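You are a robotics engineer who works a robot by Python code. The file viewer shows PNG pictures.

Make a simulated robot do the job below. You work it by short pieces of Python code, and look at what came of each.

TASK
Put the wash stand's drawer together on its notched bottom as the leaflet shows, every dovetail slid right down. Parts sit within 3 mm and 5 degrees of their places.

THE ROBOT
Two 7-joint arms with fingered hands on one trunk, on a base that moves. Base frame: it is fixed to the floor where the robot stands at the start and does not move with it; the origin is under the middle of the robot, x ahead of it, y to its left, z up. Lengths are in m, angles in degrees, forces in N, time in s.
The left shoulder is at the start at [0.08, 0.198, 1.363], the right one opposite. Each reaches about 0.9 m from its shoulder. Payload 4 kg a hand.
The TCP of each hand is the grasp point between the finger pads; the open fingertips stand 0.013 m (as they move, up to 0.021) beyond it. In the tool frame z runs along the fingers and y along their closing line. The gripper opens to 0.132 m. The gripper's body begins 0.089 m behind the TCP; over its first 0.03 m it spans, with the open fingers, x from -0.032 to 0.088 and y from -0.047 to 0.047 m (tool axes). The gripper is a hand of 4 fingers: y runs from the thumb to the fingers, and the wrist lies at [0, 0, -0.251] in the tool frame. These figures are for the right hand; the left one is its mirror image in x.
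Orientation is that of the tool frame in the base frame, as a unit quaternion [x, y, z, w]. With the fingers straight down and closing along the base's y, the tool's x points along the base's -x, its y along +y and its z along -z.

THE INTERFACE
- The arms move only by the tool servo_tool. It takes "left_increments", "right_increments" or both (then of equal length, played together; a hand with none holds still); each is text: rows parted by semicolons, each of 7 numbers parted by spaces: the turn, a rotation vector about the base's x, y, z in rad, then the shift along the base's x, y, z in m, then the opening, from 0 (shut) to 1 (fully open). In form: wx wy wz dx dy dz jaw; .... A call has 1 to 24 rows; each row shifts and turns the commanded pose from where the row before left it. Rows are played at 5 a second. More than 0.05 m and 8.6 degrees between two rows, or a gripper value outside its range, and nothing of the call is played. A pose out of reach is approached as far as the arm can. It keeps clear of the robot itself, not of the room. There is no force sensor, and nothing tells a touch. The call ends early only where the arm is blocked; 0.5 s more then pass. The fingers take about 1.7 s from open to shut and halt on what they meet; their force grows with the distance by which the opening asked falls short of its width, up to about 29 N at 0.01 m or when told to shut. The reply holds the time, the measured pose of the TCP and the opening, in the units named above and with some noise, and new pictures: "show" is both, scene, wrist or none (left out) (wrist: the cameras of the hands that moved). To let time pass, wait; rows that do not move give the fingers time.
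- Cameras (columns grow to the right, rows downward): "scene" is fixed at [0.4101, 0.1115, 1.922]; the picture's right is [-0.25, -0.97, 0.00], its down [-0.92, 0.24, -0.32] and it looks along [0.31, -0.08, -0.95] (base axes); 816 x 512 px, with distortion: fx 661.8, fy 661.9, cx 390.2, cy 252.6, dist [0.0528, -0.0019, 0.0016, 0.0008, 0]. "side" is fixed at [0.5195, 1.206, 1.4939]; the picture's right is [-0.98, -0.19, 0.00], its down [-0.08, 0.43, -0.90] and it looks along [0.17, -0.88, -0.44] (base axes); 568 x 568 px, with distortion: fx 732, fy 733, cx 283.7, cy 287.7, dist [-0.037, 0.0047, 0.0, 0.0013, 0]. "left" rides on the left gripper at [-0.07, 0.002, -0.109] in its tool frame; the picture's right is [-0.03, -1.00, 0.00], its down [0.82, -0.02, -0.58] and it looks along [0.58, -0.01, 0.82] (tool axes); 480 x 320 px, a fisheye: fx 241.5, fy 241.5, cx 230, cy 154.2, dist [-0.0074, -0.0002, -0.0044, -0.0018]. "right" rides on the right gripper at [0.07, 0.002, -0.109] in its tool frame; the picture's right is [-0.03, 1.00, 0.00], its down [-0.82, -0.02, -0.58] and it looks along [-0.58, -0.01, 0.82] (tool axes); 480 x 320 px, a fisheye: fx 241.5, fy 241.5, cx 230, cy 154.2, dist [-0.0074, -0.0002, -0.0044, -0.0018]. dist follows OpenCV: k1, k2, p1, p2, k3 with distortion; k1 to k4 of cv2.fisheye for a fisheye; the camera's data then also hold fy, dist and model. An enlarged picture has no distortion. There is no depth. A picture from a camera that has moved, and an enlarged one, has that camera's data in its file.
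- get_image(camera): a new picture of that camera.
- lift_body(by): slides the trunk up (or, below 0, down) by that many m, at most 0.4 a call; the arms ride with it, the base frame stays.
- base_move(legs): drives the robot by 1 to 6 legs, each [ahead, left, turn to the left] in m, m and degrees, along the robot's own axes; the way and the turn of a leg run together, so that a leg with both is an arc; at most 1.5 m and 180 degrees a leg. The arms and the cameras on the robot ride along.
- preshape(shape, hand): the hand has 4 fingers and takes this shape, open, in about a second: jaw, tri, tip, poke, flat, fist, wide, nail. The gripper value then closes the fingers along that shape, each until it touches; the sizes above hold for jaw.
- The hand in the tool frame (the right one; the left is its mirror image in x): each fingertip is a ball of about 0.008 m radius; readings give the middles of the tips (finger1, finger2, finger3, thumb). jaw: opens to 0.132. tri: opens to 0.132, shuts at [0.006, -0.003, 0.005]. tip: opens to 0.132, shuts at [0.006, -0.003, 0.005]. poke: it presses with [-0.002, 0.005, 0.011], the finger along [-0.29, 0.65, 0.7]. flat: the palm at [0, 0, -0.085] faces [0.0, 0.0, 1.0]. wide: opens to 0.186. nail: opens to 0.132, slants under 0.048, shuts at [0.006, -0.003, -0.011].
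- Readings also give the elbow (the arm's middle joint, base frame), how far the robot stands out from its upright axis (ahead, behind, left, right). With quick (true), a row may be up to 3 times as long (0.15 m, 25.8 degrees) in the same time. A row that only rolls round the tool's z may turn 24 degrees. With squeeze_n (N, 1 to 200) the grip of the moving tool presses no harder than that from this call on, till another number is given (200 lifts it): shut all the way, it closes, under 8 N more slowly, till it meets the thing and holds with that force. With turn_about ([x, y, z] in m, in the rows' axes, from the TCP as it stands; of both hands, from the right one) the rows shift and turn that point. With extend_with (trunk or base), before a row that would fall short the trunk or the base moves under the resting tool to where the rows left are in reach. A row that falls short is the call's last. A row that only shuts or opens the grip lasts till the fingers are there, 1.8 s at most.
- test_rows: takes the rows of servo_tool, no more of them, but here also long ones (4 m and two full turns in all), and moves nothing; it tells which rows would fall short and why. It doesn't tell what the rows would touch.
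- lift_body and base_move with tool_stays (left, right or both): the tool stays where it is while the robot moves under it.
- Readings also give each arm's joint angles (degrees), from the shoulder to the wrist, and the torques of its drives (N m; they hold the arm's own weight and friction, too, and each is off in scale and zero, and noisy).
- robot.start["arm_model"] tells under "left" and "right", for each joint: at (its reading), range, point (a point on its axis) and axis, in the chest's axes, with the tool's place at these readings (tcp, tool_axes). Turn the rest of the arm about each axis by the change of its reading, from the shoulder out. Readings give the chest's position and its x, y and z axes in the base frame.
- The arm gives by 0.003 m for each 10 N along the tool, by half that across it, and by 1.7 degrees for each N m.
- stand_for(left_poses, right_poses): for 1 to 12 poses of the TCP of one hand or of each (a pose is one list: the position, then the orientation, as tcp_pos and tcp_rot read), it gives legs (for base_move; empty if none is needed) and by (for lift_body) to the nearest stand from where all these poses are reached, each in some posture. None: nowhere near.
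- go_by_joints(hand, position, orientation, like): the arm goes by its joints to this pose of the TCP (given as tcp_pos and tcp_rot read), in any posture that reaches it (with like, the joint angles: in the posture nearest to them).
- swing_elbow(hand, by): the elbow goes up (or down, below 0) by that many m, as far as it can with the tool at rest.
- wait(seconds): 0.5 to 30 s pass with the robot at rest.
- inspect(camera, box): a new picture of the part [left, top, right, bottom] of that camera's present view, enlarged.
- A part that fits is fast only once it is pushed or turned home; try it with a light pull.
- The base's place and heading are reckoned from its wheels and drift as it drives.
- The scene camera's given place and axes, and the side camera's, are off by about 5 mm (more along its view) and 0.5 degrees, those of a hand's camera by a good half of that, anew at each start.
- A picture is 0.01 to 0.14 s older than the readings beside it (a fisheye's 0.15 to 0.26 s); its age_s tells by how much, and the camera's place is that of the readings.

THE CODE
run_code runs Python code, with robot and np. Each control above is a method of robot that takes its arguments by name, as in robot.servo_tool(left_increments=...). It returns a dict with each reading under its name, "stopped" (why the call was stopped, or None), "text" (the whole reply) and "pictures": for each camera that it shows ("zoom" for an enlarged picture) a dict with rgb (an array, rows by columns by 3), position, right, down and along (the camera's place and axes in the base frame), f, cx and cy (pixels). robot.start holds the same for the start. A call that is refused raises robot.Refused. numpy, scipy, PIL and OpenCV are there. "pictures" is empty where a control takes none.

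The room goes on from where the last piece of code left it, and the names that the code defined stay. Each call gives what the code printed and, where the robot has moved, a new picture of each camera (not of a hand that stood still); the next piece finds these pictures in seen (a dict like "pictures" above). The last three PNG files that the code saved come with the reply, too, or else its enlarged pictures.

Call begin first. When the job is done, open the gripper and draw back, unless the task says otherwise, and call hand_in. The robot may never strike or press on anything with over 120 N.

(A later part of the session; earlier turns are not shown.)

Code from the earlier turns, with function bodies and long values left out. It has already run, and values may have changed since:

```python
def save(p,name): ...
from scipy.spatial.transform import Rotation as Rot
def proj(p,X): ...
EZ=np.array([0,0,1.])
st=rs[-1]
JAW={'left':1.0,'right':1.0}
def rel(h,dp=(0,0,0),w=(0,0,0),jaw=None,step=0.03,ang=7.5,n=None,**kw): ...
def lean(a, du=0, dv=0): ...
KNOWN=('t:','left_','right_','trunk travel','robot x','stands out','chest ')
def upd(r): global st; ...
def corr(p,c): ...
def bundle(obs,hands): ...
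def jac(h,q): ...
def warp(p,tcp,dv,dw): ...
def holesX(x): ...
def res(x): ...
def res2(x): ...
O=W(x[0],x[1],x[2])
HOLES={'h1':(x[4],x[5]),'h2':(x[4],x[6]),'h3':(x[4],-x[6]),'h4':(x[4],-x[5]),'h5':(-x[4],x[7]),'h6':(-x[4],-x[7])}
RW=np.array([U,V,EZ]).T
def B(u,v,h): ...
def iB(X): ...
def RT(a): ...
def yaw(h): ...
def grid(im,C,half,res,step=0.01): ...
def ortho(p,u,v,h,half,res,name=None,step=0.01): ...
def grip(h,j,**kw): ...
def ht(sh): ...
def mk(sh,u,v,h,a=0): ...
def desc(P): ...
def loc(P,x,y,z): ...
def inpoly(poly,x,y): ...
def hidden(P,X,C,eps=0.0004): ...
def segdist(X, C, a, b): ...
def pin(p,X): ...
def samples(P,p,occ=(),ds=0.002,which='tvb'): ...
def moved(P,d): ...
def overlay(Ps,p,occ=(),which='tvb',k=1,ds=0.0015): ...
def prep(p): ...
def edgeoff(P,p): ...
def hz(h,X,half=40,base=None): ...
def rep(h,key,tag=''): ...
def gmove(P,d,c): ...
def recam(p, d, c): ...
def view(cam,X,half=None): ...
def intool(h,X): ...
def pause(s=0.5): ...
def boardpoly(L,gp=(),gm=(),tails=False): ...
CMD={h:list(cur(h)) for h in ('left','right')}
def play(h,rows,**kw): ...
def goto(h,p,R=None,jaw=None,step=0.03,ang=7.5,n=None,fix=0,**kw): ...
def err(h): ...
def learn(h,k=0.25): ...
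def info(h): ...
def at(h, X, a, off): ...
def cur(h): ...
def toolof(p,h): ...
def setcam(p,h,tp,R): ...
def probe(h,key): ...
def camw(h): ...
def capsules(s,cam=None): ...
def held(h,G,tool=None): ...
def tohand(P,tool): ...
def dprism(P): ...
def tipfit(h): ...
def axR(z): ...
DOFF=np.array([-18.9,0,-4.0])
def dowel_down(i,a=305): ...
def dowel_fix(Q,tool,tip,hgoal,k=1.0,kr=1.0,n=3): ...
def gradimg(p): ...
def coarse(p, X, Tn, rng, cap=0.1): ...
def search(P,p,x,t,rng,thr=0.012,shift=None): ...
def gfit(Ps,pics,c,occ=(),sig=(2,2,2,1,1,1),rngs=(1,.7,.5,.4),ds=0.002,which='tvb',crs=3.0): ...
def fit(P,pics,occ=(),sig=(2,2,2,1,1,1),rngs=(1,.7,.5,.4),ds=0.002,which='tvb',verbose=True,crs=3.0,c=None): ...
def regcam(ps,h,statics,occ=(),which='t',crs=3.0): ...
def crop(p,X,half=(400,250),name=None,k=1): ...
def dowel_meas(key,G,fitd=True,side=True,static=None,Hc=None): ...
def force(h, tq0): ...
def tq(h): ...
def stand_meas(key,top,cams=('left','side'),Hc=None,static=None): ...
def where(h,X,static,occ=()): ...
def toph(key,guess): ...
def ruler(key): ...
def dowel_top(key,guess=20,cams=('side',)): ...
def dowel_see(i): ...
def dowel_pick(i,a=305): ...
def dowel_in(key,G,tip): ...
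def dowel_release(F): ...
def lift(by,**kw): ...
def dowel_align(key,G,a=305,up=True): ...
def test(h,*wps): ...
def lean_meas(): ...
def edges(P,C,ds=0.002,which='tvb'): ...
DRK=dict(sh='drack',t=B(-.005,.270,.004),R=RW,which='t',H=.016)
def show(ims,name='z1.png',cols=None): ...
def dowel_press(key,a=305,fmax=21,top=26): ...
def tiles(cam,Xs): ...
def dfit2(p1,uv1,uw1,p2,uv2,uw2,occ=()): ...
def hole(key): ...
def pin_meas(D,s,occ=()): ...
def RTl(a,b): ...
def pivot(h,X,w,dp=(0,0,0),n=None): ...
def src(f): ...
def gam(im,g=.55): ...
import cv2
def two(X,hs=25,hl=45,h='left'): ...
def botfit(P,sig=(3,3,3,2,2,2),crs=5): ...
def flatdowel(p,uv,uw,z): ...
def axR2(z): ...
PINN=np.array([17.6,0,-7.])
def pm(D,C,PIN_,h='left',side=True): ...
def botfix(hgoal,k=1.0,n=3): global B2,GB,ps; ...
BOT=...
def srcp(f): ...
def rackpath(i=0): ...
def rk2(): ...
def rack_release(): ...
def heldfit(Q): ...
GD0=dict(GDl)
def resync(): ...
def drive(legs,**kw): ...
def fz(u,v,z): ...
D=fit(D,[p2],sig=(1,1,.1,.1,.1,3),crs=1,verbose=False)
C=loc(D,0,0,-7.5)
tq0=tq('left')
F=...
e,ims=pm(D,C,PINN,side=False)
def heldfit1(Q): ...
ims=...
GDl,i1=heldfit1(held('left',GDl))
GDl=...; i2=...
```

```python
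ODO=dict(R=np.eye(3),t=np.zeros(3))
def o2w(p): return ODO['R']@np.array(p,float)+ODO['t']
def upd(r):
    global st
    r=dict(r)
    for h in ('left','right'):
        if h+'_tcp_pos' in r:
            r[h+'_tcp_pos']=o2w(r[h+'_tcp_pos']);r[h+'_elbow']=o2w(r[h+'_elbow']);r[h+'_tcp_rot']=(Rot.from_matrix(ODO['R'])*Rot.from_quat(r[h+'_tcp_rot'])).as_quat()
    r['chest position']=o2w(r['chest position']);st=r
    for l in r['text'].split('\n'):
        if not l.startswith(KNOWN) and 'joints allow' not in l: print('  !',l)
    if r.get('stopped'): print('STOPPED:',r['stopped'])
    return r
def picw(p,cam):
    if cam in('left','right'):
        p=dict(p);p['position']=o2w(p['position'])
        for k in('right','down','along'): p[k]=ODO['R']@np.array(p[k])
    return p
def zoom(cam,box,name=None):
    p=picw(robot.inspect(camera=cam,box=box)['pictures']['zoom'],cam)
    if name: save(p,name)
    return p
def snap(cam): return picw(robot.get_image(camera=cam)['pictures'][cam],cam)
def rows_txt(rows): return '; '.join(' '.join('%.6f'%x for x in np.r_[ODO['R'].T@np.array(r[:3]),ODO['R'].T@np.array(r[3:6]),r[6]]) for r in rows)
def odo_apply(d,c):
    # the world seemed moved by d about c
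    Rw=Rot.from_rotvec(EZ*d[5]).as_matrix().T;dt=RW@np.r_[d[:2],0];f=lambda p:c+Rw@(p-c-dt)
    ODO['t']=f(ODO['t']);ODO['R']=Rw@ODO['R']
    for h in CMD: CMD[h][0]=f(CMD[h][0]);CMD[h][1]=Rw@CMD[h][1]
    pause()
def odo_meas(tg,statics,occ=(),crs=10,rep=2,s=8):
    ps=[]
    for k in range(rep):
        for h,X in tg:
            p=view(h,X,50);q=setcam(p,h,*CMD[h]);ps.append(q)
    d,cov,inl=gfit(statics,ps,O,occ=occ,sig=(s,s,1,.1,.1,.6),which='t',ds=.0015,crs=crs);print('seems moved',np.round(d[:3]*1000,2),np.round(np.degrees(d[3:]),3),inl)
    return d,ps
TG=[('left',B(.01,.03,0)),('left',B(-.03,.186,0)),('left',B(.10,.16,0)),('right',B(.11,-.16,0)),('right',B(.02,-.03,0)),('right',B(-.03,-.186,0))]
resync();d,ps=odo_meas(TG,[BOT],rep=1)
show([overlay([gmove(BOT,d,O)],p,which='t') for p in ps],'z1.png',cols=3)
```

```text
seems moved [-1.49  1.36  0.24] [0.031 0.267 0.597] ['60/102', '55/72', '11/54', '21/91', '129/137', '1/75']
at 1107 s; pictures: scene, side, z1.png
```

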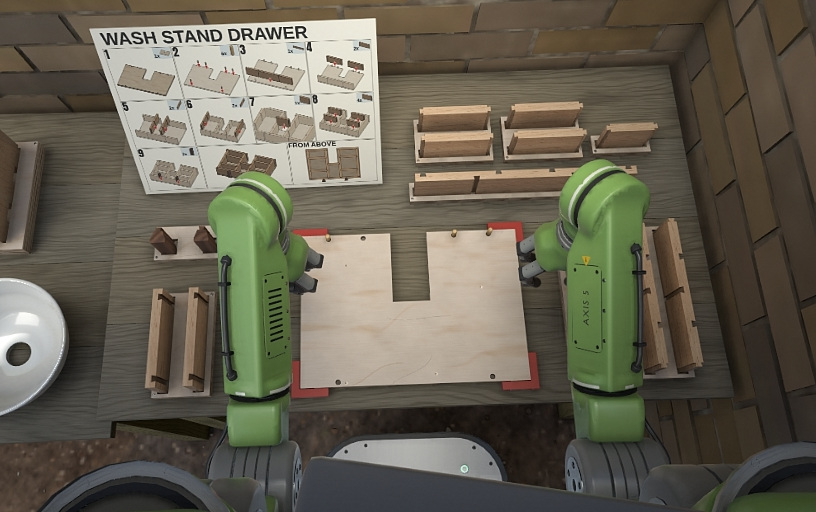

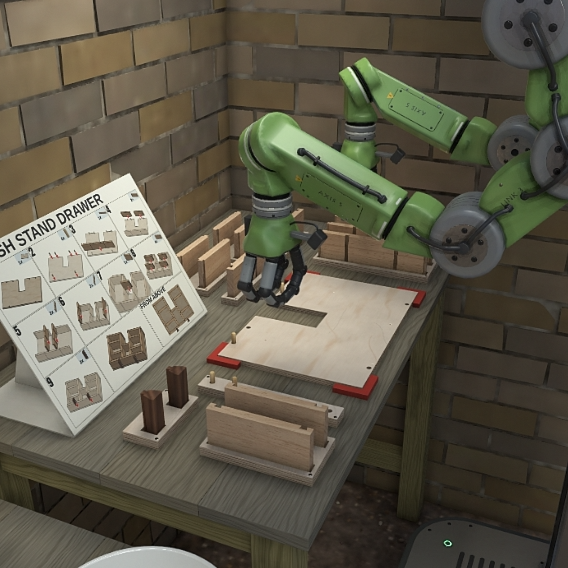

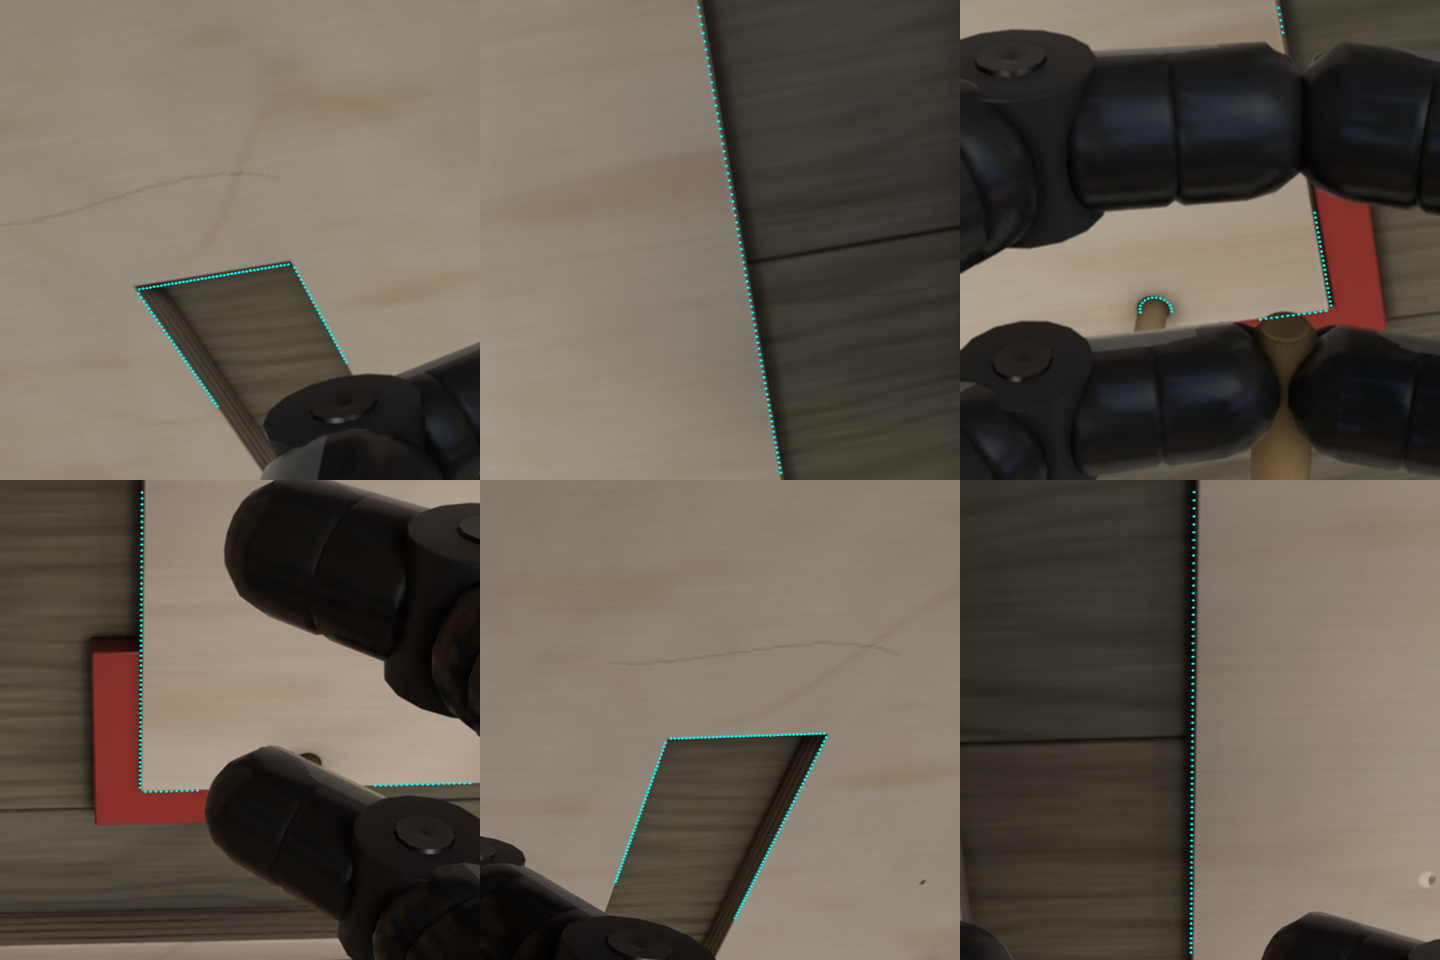

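```python
odo_apply(d,O)
def handcheck(h,Xs,statics,occ=()):
    ps=[setcam(view(h,X,50),h,*CMD[h]) for X in Xs];tp,R=CMD[h];c=tp-.1*R[:,2]
    d,cov,inl=gfit(statics,ps,c,occ=occ,sig=(2,2,2,.5,.5,.5),which='t',ds=.0015,crs=3);t,Rt=toolof(recam(ps[0],d,c),h)
    print(h,'true-cmd',np.round((t-tp)@RW*1000,2),np.round(np.degrees(Rot.from_matrix(Rt@R.T).as_rotvec()@RW),2),inl);return t,Rt
for h in ('left','right'): handcheck(h,[X for hh,X in TG if hh==h],[BOT])
d,ps=odo_meas(TG,[BOT],rep=1,crs=3)
```

```text
left true-cmd [ 0.38  0.59 -0.52] [-0.18 -0.07  0.17] ['104/104', '71/71', '51/55']
right true-cmd [ 0.77 -1.01  0.41] [0.1  0.12 0.23] ['92/92', '137/137', '75/75']
seems moved [ 0.01 -0.03  0.22] [ 0.029  0.208 -0.025] ['61/102', '67/72', '13/55', '25/91', '131/137', '0/75']
at 1108 s; pictures: scene, side, 2207_zoom.png, 2208_zoom.png, 2209_zoom.png
```

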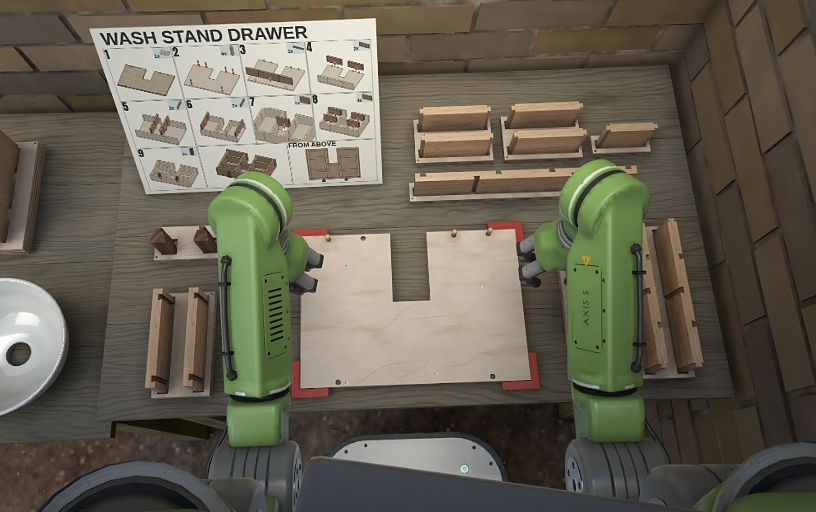

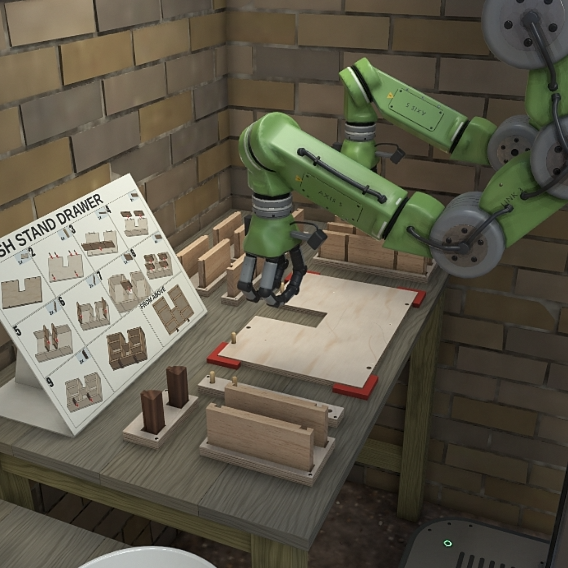

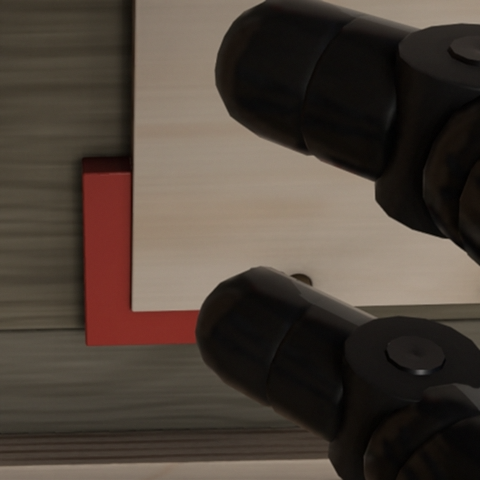

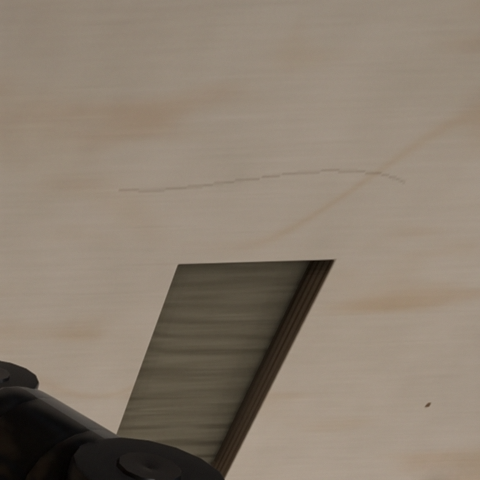

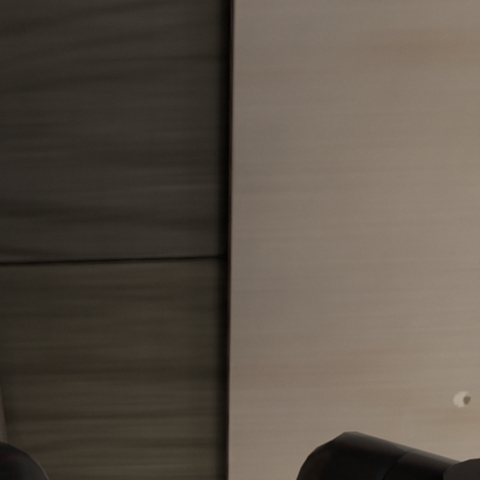

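```python
odo_apply(np.r_[-.00055,.0002,0,0,0,0],O)
goto('right',B(.10,-.39,.18),RT(180))
Hr,W=rackpath(2)
if test('left',*W):
    for w in W[:-1]: goto('left',*w,step=.02,ang=6)
    goto('left',*W[-1],step=.008);pause();info('left')
    Q,tool,tip,ims=dowel_meas('rack',GDl,static=[DRK],Hc=Hr)
    rel('left',RW@np.array([-tip[0]*.8,-tip[1]*.8,3-tip[2]])/1000,n=3);pause();Q,tool,tip,i2=dowel_meas('rack',GDl,static=[DRK],Hc=Hr)
    show(ims+i2+rk2(),'z1.png',cols=4)
```

```text
test left [ 21. 279.  56.] every row is in reach
left uvh [ 20.8 278.7  55.1] yaw 235.62 lean 32.66 46.54 err [-0.4 -0.1 -0.8] [-0.12 -0.01 -0.05] w 0.0001 q [-30.9, -25.8, 28.5, 61.3, 63.8, 100.5, -5.4] chest 1.4034999999999997
rack tip-hole [-2.08 -0.04 12.6 ] zlean [2.6 7.8] inl ['57/57'] ['30/44', '73/74'] true-cmd [-1.7  0.8 -0.5] intool [10.   1.1 -6.3]
rack tip-hole [-0.73  0.63  1.86] zlean [2.6 5. ] inl ['42/42'] ['39/40', '24/73'] true-cmd [-2.4  0.8 -0.4] intool [11.   0.3 -6.5]
at 1125 s; pictures: scene, right, left, side, z1.png
```

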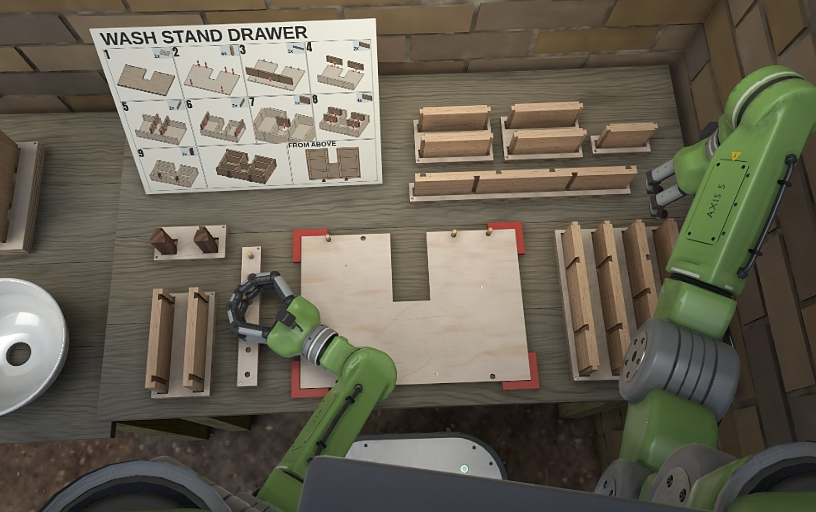

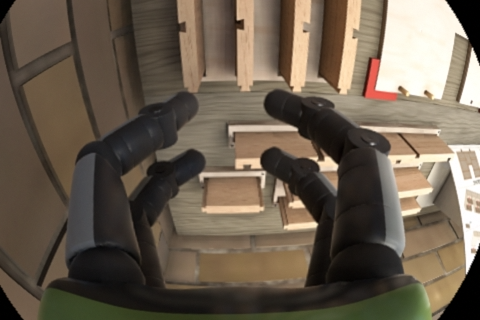

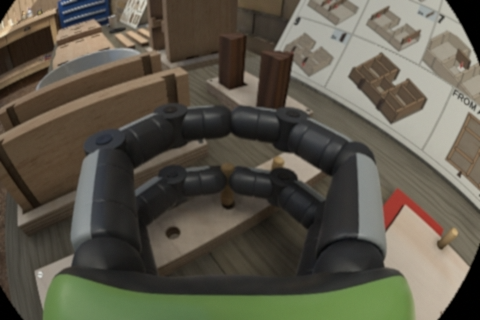

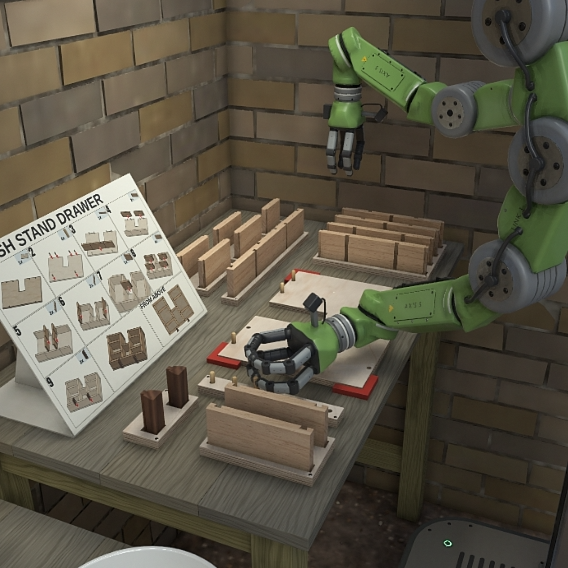

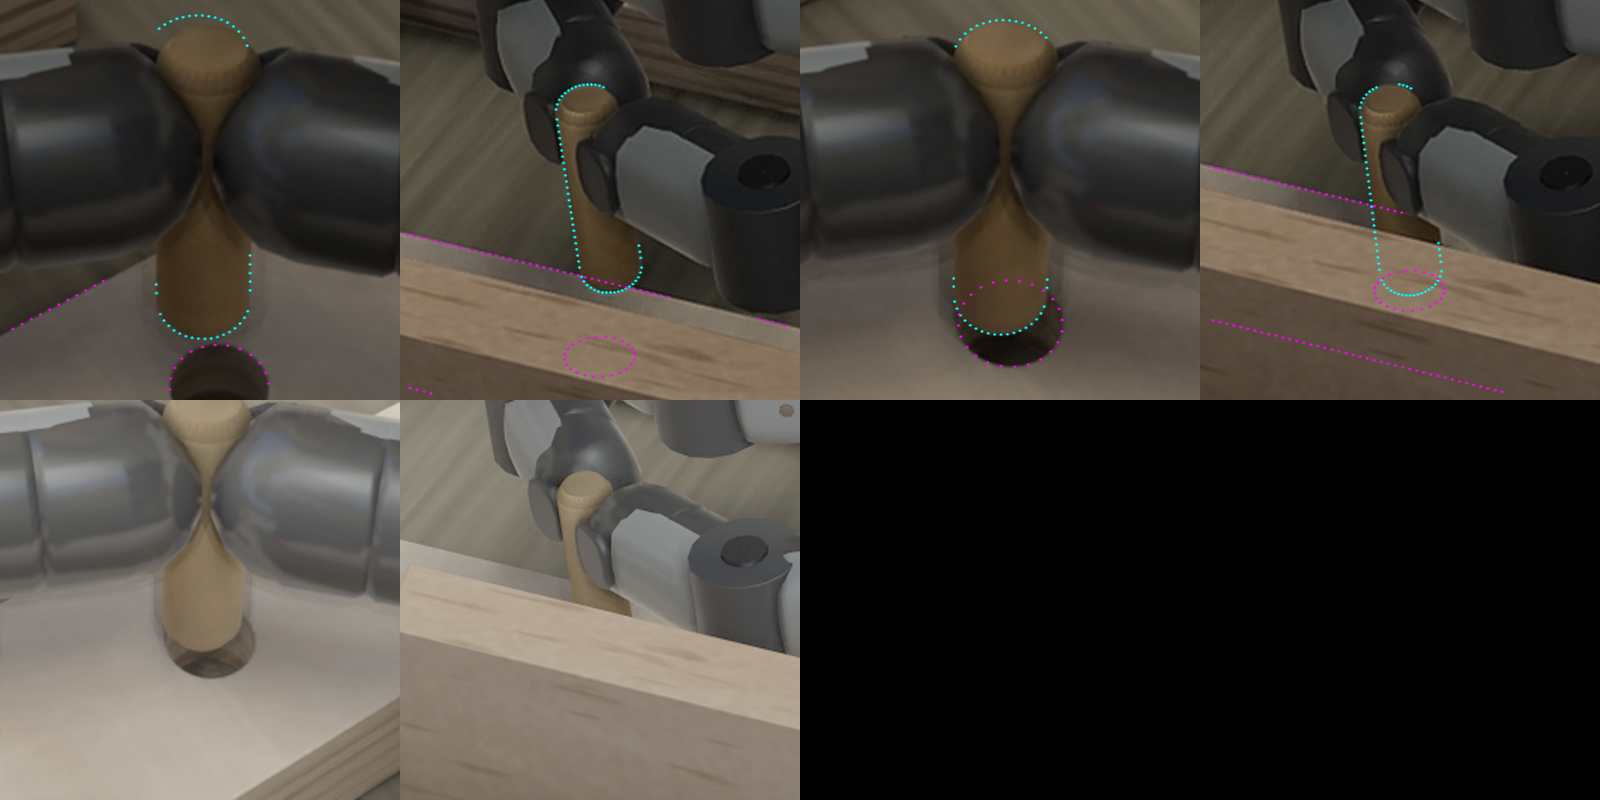

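```python
tq0=tq('left');ims=[]
for d in ([.55,-.55,-1.2],[0,-.1,-2.8],[-.2,-.3,-3.4]):
    rel('left',RW@np.array(d)/1000,n=3);pause();Q,tool,tip,i1=dowel_meas('rack',GDl,static=[DRK],Hc=Hr);F=force('left',tq0);print(np.round(F,1));ims+=rk2()[:1]
    if F[2]>2: break
if tip[2]<-4 and F[2]<2: ims+=rack_release()
show(ims,'z1.png',cols=5)
```

```text
rack tip-hole [ 0.39 -0.33  1.02] zlean [2.6 4.6] inl ['44/44'] ['35/39', '27/79'] true-cmd [-1.9  0.1  0.1] intool [11.2  0.3 -6.5]
[-0.1  0.2  0.3]
rack tip-hole [-0.57 -1.35 -2.08] zlean [3.9 6.2] inl ['43/43'] ['25/29', '29/52'] true-cmd [-2.2  0.2 -0.7] intool [10.8  0.3 -6.7]
[-0.9 -0.1  0.7]
rack tip-hole [-0.71 -1.05 -5.23] zlean [3.5 6.2] inl ['45/45'] ['14/18', '29/48'] true-cmd [-2.4  0.5 -0.2] intool [11.   0.4 -6.4]
[-0.8 -0.4  0.9]
at 1135 s; pictures: scene, left, side, z1.png
```

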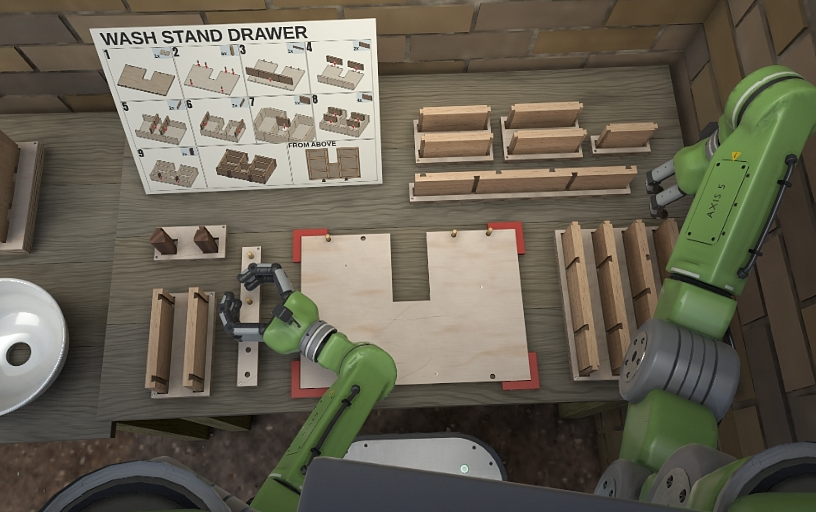

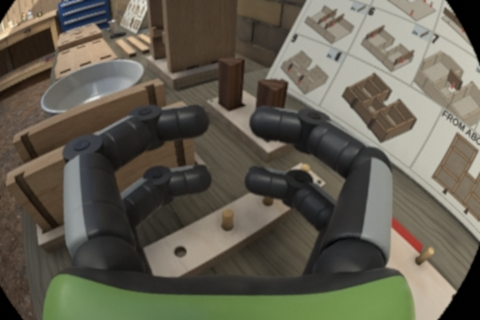

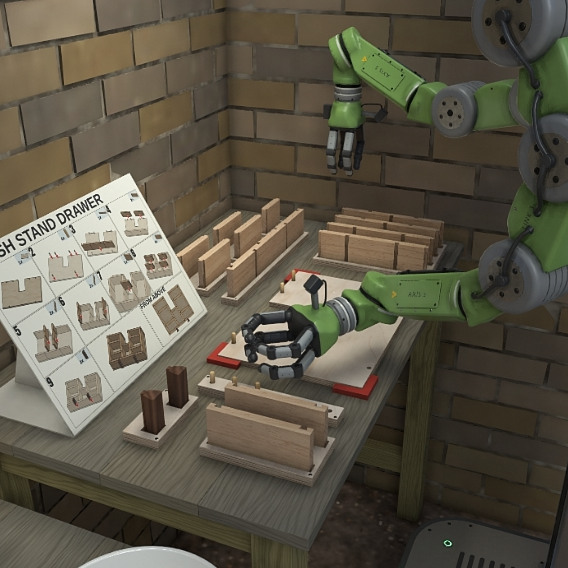

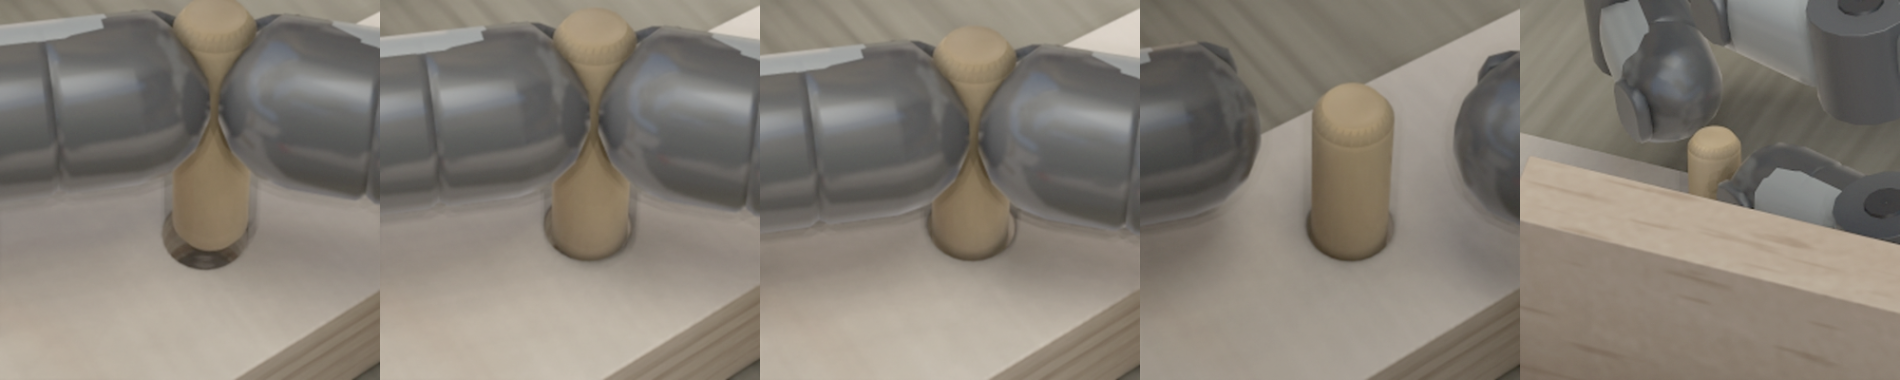

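```python
for w in W[5:1:-1]: goto('left',*w,step=.025)
goto('left',B(.057,.117,.10),RT(290));goto('left',B(.02,.24,.12),RT(305))
upd(robot.preshape(shape='tip',hand='left'));JAW['left']=1.;grip('left',.2)
BOT,ps=botfit(BOT,crs=1,sig=(1,1,.1,.02,.02,.5));BOT=mk('bottom',*iB(BOT['t'])[:2]*1000,0,np.degrees(np.arctan2(*(BOT['R'][:,0]@RW)[1::-1])));print(desc(BOT))
HOLES0=dict(HOLES)
def dtop(key,guess=21,cams=('side','scene')):
    Hc=hole(key);P=dict(sh='dowel',t=Hc+[0,0,guess/1000],R=RW);pics=[view(c,Hc+[0,0,.012],20) for c in cams]
    Q=fit(P,pics,occ=[BOT],sig=(.2,.2,4,2,2,.01),verbose=False,crs=3,c=Hc)
    print(key,'top',np.round((Q['t']-Hc)@RW*1000,2),'zlean',np.round(np.degrees((Q['R'][:,2]@RW)[:2]),1),Q['inl'])
    return Q,[overlay([Q,BOT],crop(x,Hc+[0,0,.012],(110,130),k=1.5),which='t',ds=.001) for x in pics]
ims=[]
for k in ('h1','h3','h4'): ims+=dtop(k)[1]
show(ims,'z1.png',cols=6)
```

```text
bottom top uvh [-0.03 -0.54 -0.08] yaw 0.00 zlean(u,v) -0.04 -0.01 | sd [0.02 0.02 0.03] [0.01 0.01 0.01] | in ['207/227', '191/225', '145/152', '224/239', '173/179', '137/154', '157/204']
top uvh [-0.03 -0.54  0.  ] yaw 0.00 zlean(u,v) 0.00 0.00
h1 top [-0.36 -0.15 19.77] zlean [-0.5 -0.1] ['65/69', '59/66']
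h3 top [-0.48 -0.14 20.77] zlean [-1.4  0.1] ['30/59', '58/69']
h4 top [-0.16 -0.96 22.06] zlean [-0.2 -2. ] ['69/73']
at 1147 s; pictures: scene, left, side, z1.png
```

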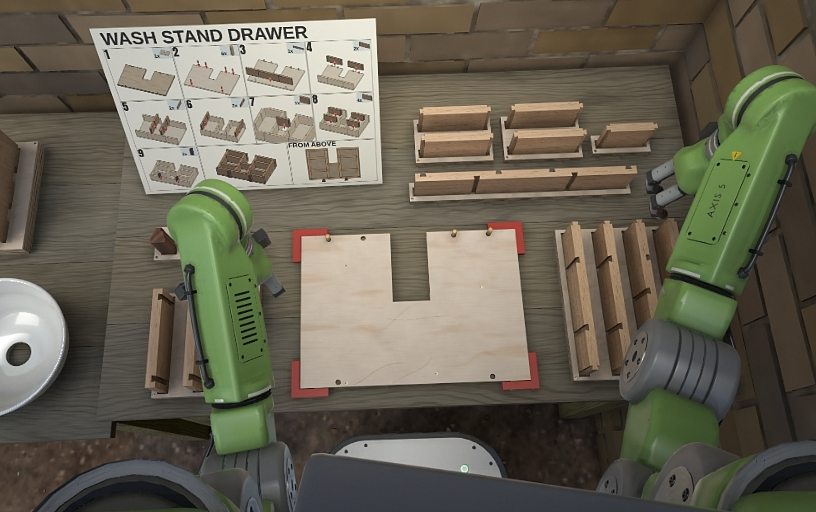

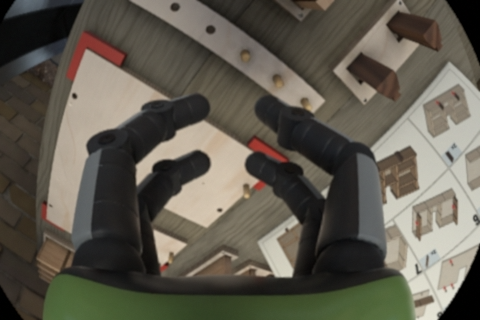

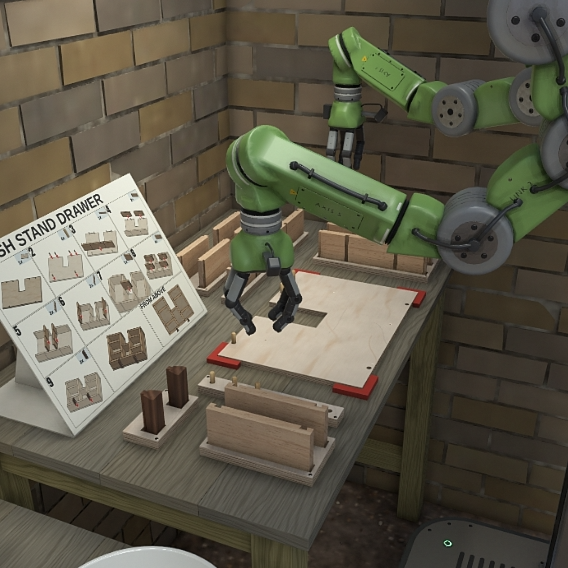

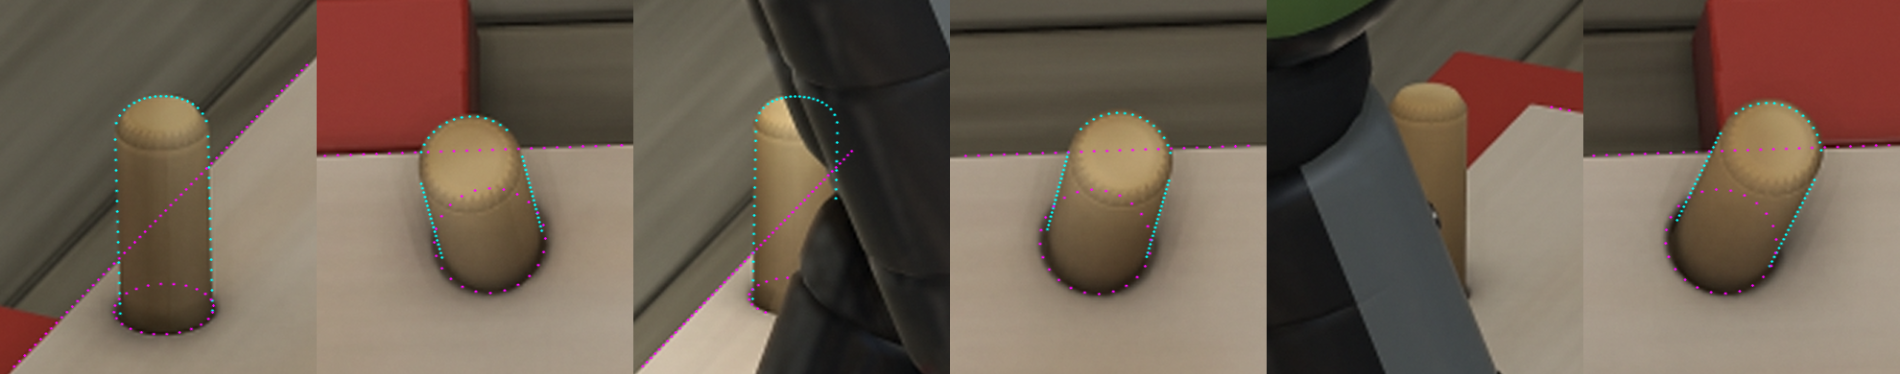

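```python
def dsee(D,occ):
    p=view('left',D['t']-[0,0,.008]);Q=fit(D,[p],occ=occ,sig=(2,2,.7,.3,.3,.01),verbose=False,crs=3)
    tp,R=toolof(p,'left');e=(Q['t']-tp)@R*1000;print('dowel top in tool',np.round(e,2),Q['inl'])
    return p,Q,e
def ddown(D,a,occ,off=DOFF):
    goto('left',*at('left',D['t']+[0,0,.035],a,off));pause();learn('left',.15)
    goto('left',*at('left',D['t'],a,off),step=0.008);pause();learn('left',.15);info('left')
    for k in range(6):
        p,Q,e=dsee(D,occ);d=e-off;d[2]=0
        if abs(d[0])<.35 and abs(d[1])<.7: break
        rel('left',CMD['left'][1]@d/1000*.8);pause()
    return p,Q,e
def rul(key):
    Hc=hole(key);c=crop(view('side',Hc+[0,0,.02],20),Hc+[0,0,.018],(90,130),k=1.7);im=gam(c['rgb']).copy()
    for hh in range(14,32,2):
        u,v=proj(c,Hc+RW@np.array([0.004,0,hh/1000]))[0];cv2.line(im,(int(u)-14,int(v)),(int(u)-4,int(v)),(0,255,255),1);cv2.putText(im,str(hh),(int(u)-34,int(v)+3),0,.3,(0,255,255))
    return im
D4=dtop('h4')[0]
goto('left',*at('left',D4['t']+[-.02,0.03,.07],330,DOFF));p,Q,e=ddown(D4,330,[BOT])
grip('left',0,squeeze_n=6);pause();print(st['left_fingertips']);tq0=tq('left');ims=[rul('h4')]
for dz in (1,1,1,-1,-1,-1,-1,-1,-1,-1):
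    rel('left',EZ*dz/1000,n=1);pause();F=force('left',tq0);print(dz,np.round(F,1));ims.append(rul('h4'))
    if F[2]>7: break
show(ims,'z1.png',cols=6)
```

```text
h4 top [-0.15 -0.96 22.03] zlean [-0.1 -1.9] ['70/73']
left uvh [ 139.1 -149.6   18.5] yaw 329.87 lean -0.04 -0.23 err [0.3 0.1 0.4] [-0.19  0.03 -0.11] w 0.027 q [-36.4, 61.5, -10.7, 17.4, 157.3, 80.3, 73.7] chest 1.4091
dowel top in tool [-19.     1.1   -2.92] ['71/74']
dowel top in tool [-18.94  -0.72  -5.  ] ['70/73']
dowel top in tool [-18.07   0.4   -3.08] ['74/74']
dowel top in tool [-18.72  -0.13  -2.93] ['74/74']
[[-0.0184, 0.0093, 0.0062], [0.0184, 0.0043, 0.005], [0.0179, -0.007, 0.004], [-0.0187, -0.01, 0.0059]]
1 [-0.8  0.4 -2.1]
1 [-1.3  1.2 -2.4]
1 [-0.9  1.6 -2.8]
-1 [ 0.1  0.7 -3. ]
-1 [-0.9  2.1 -0.5]
-1 [0.7 1.2 1. ]
-1 [1.4 0.6 1.5]
-1 [1.4 0.7 3.1]
-1 [1.  0.9 4.1]
-1 [0.3 0.6 5.6]
at 1170 s; pictures: scene, left, side, z1.png
```

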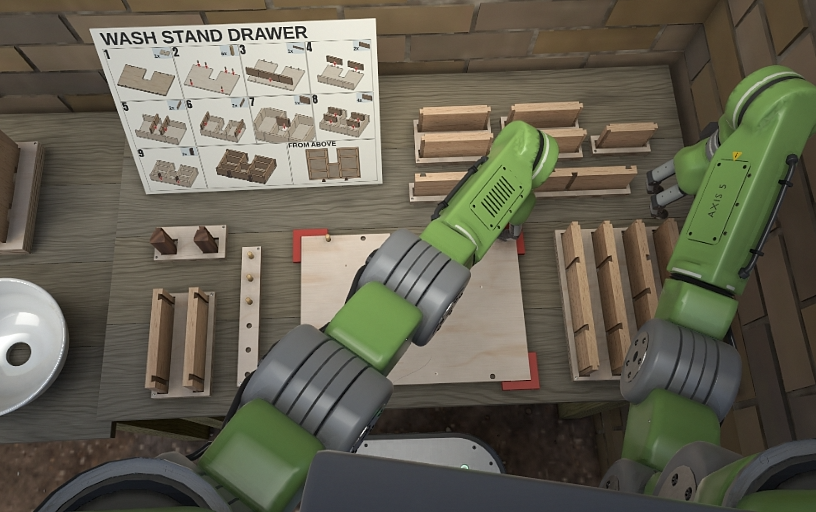

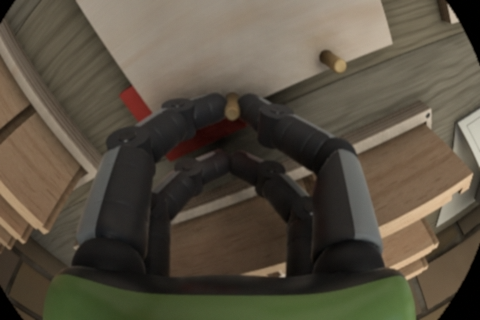

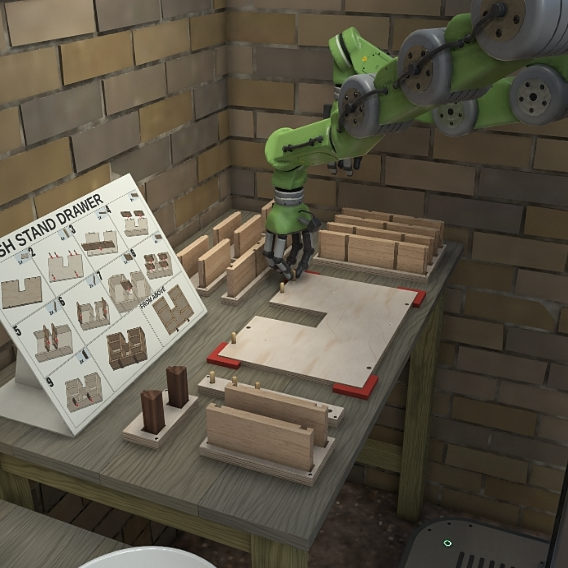

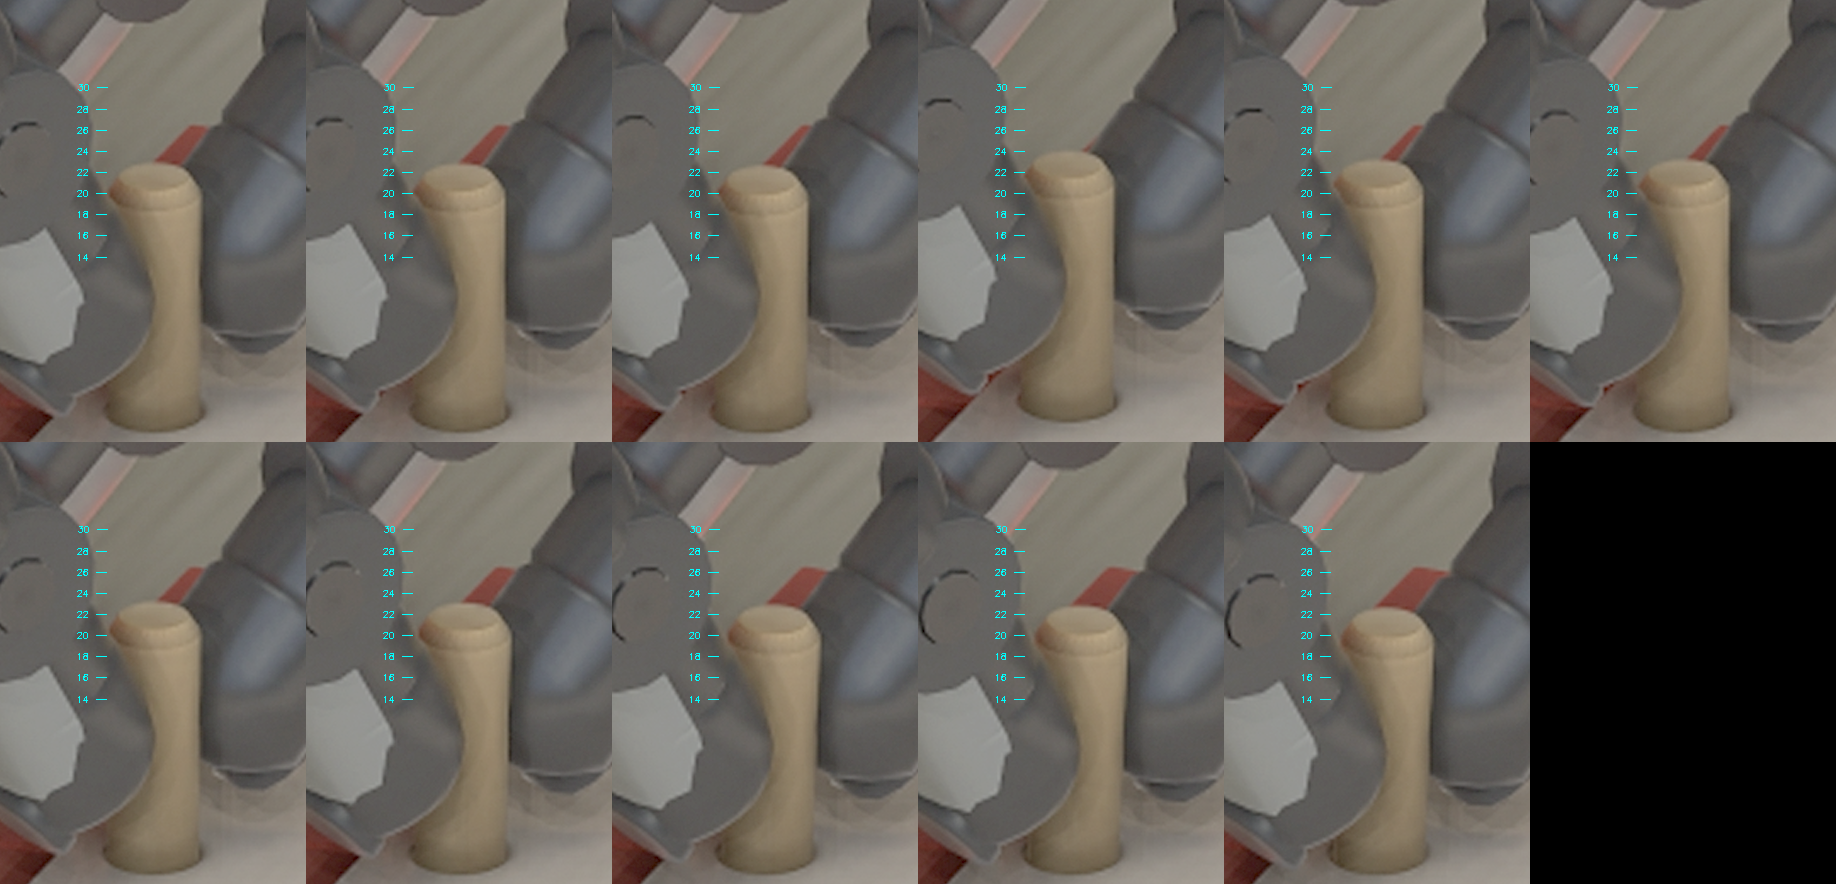

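```python
grip('left',0,squeeze_n=13);pause();print(st['left_fingertips'],np.round(force('left',tq0),1));ims=[rul('h4')]
for k in range(8):
    rel('left',-EZ*.0012,n=1);pause();F=force('left',tq0);print(np.round(F,1),np.round(iB(CMD['left'][0])[2]*1000,1),st['left_fingertips'][0],st['left_fingertips'][3]);ims.append(rul('h4'))
    if F[2]>17 or iB(cur('left')[0])[2]<.0145-.004: break
show(ims,'z1.png',cols=5)
```

```text
[[-0.0183, 0.0083, 0.005], [0.0183, 0.0045, 0.0047], [0.0179, -0.0064, 0.0038], [-0.0176, -0.0096, 0.0051]] [1.  1.  4.2]
[0.9 1.2 5.6] 12.9 [-0.0183, 0.0083, 0.005] [-0.0176, -0.0096, 0.0051]
  ! left hand out of reach, approached as far as the arm can: row 1 (row 1: the arm is stretched; short by 0.003 m and 0.0 degrees)
[1.  1.1 5.2] 16.6 [-0.0183, 0.0083, 0.005] [-0.0176, -0.0096, 0.0051]
[0.3 0.5 5.8] 15.4 [-0.0183, 0.0083, 0.005] [-0.0176, -0.0096, 0.0051]
[ 1.2 -0.5  5.9] 14.2 [-0.0183, 0.0083, 0.005] [-0.0176, -0.0096, 0.0051]
[ 2.1 -0.7  6.2] 13.0 [-0.0183, 0.0083, 0.005] [-0.0176, -0.0096, 0.0051]
[ 1.7 -0.2  7.3] 11.8 [-0.0183, 0.0083, 0.005] [-0.0176, -0.0096, 0.0051]
[ 1.4 -0.1  7.6] 10.6 [-0.0183, 0.0083, 0.005] [-0.0176, -0.0096, 0.0051]
  ! left hand out of reach, approached as far as the arm can: row 1 (row 1: the arm is stretched; short by 0.003 m and 0.0 degrees)
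[ 1.6 -0.2  7.3] 13.6 [-0.0183, 0.0083, 0.005] [-0.0176, -0.0096, 0.0051]
at 1179 s; pictures: scene, left, side, z1.png
```

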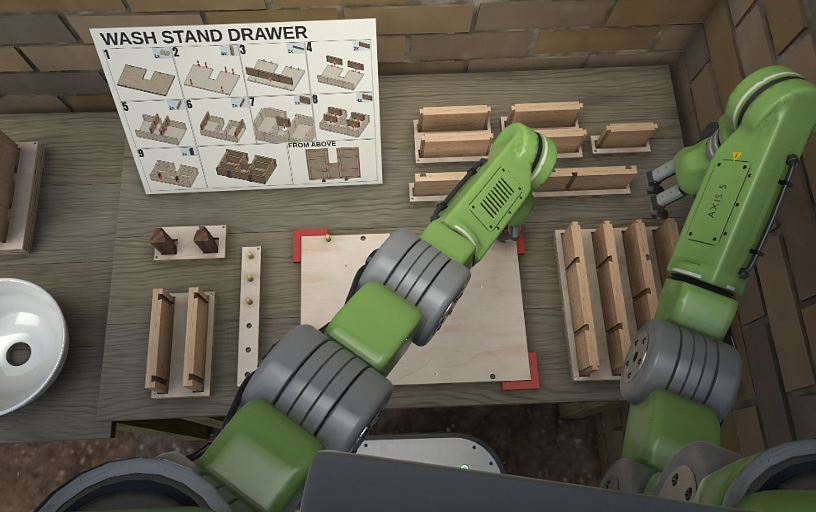

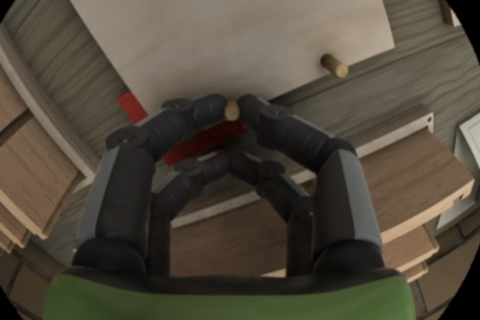

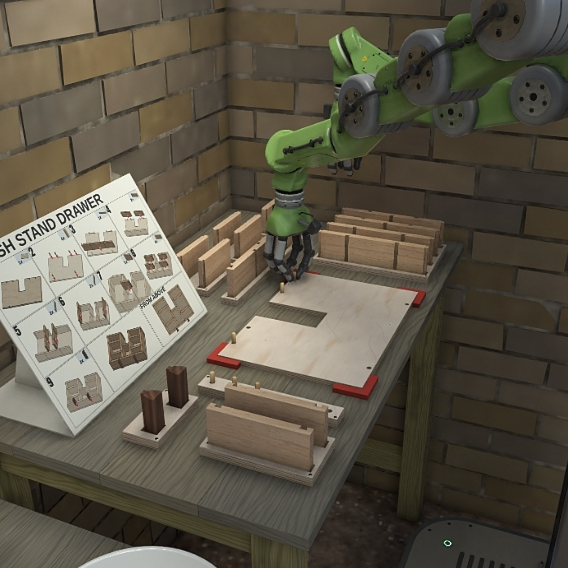

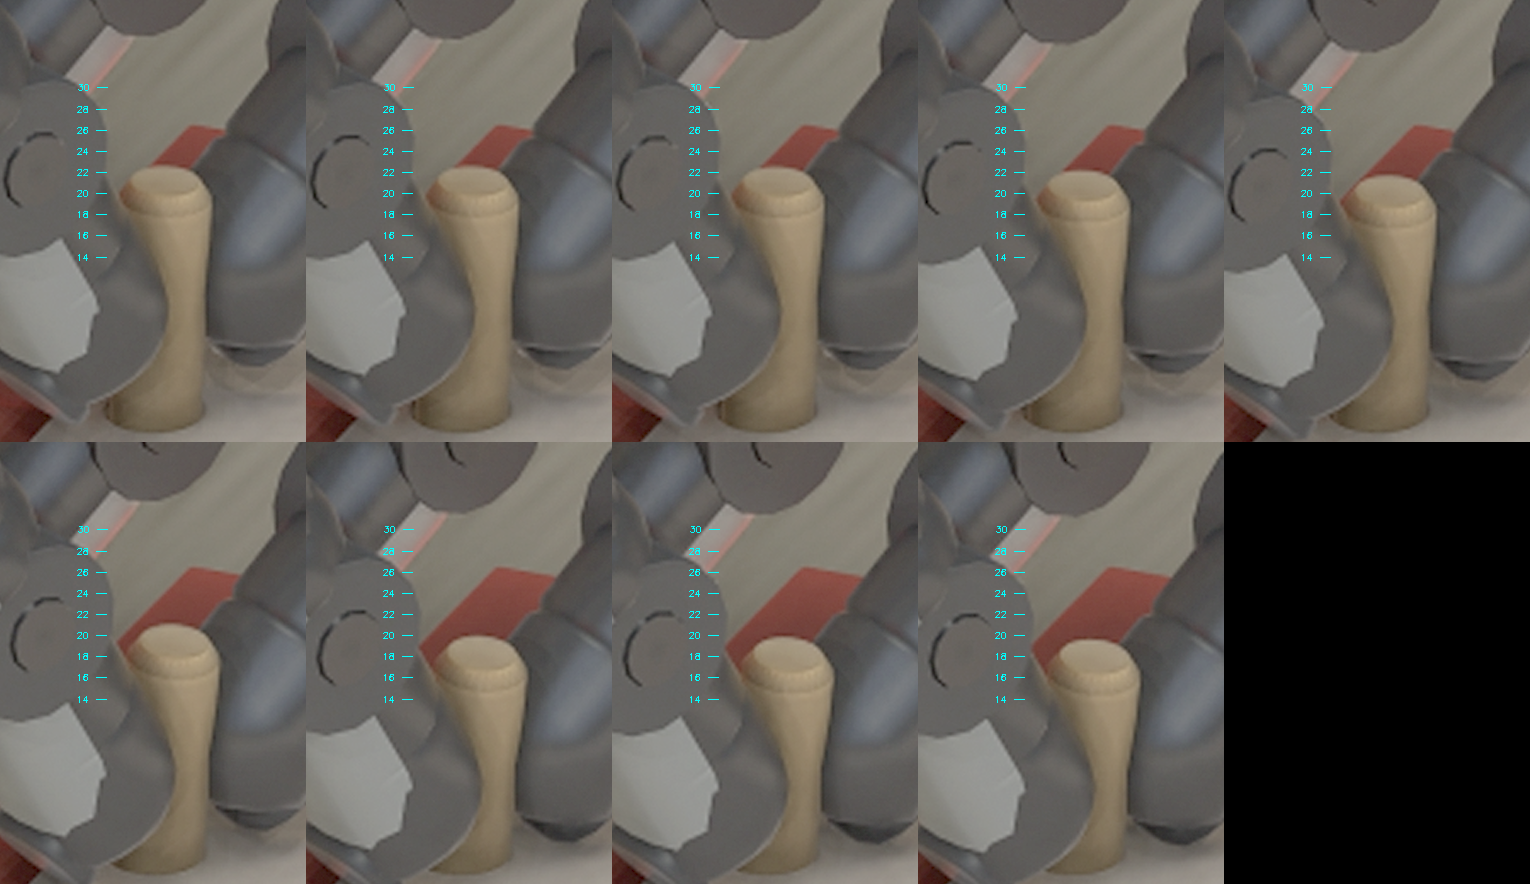

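```python
rel('left',EZ*.001,n=1);pause();ims=[rul('h4')];rel('left',jaw=.14,n=4);grip('left',.14);pause();ims.append(rul('h4'));rel('left',EZ*.03,n=3);goto('left',B(.06,.05,.09),RT(320));pause()
ims+=dtop('h4',20)[1];ims+=dtop('h3')[1];B2,ps=botfit(BOT,crs=1);show(ims,'z1.png',cols=6)
```

```text
h4 top [-0.3  -0.28 18.03] zlean [-0.8 -0.7] ['22/61']
h3 top [ 0.47 -0.41 22.8 ] zlean [ 1.3 -1. ] ['20/28', '58/75']
bottom top uvh [ 0.02 -0.41  0.41] yaw -0.13 zlean(u,v) -0.69 0.02 | sd [0.03 0.03 0.06] [0.02 0.03 0.01] | in ['9/14', '62/225', '151/151', '64/108', '152/179', '38/225', '32/205']
at 1189 s; pictures: scene, left, side, z1.png
```

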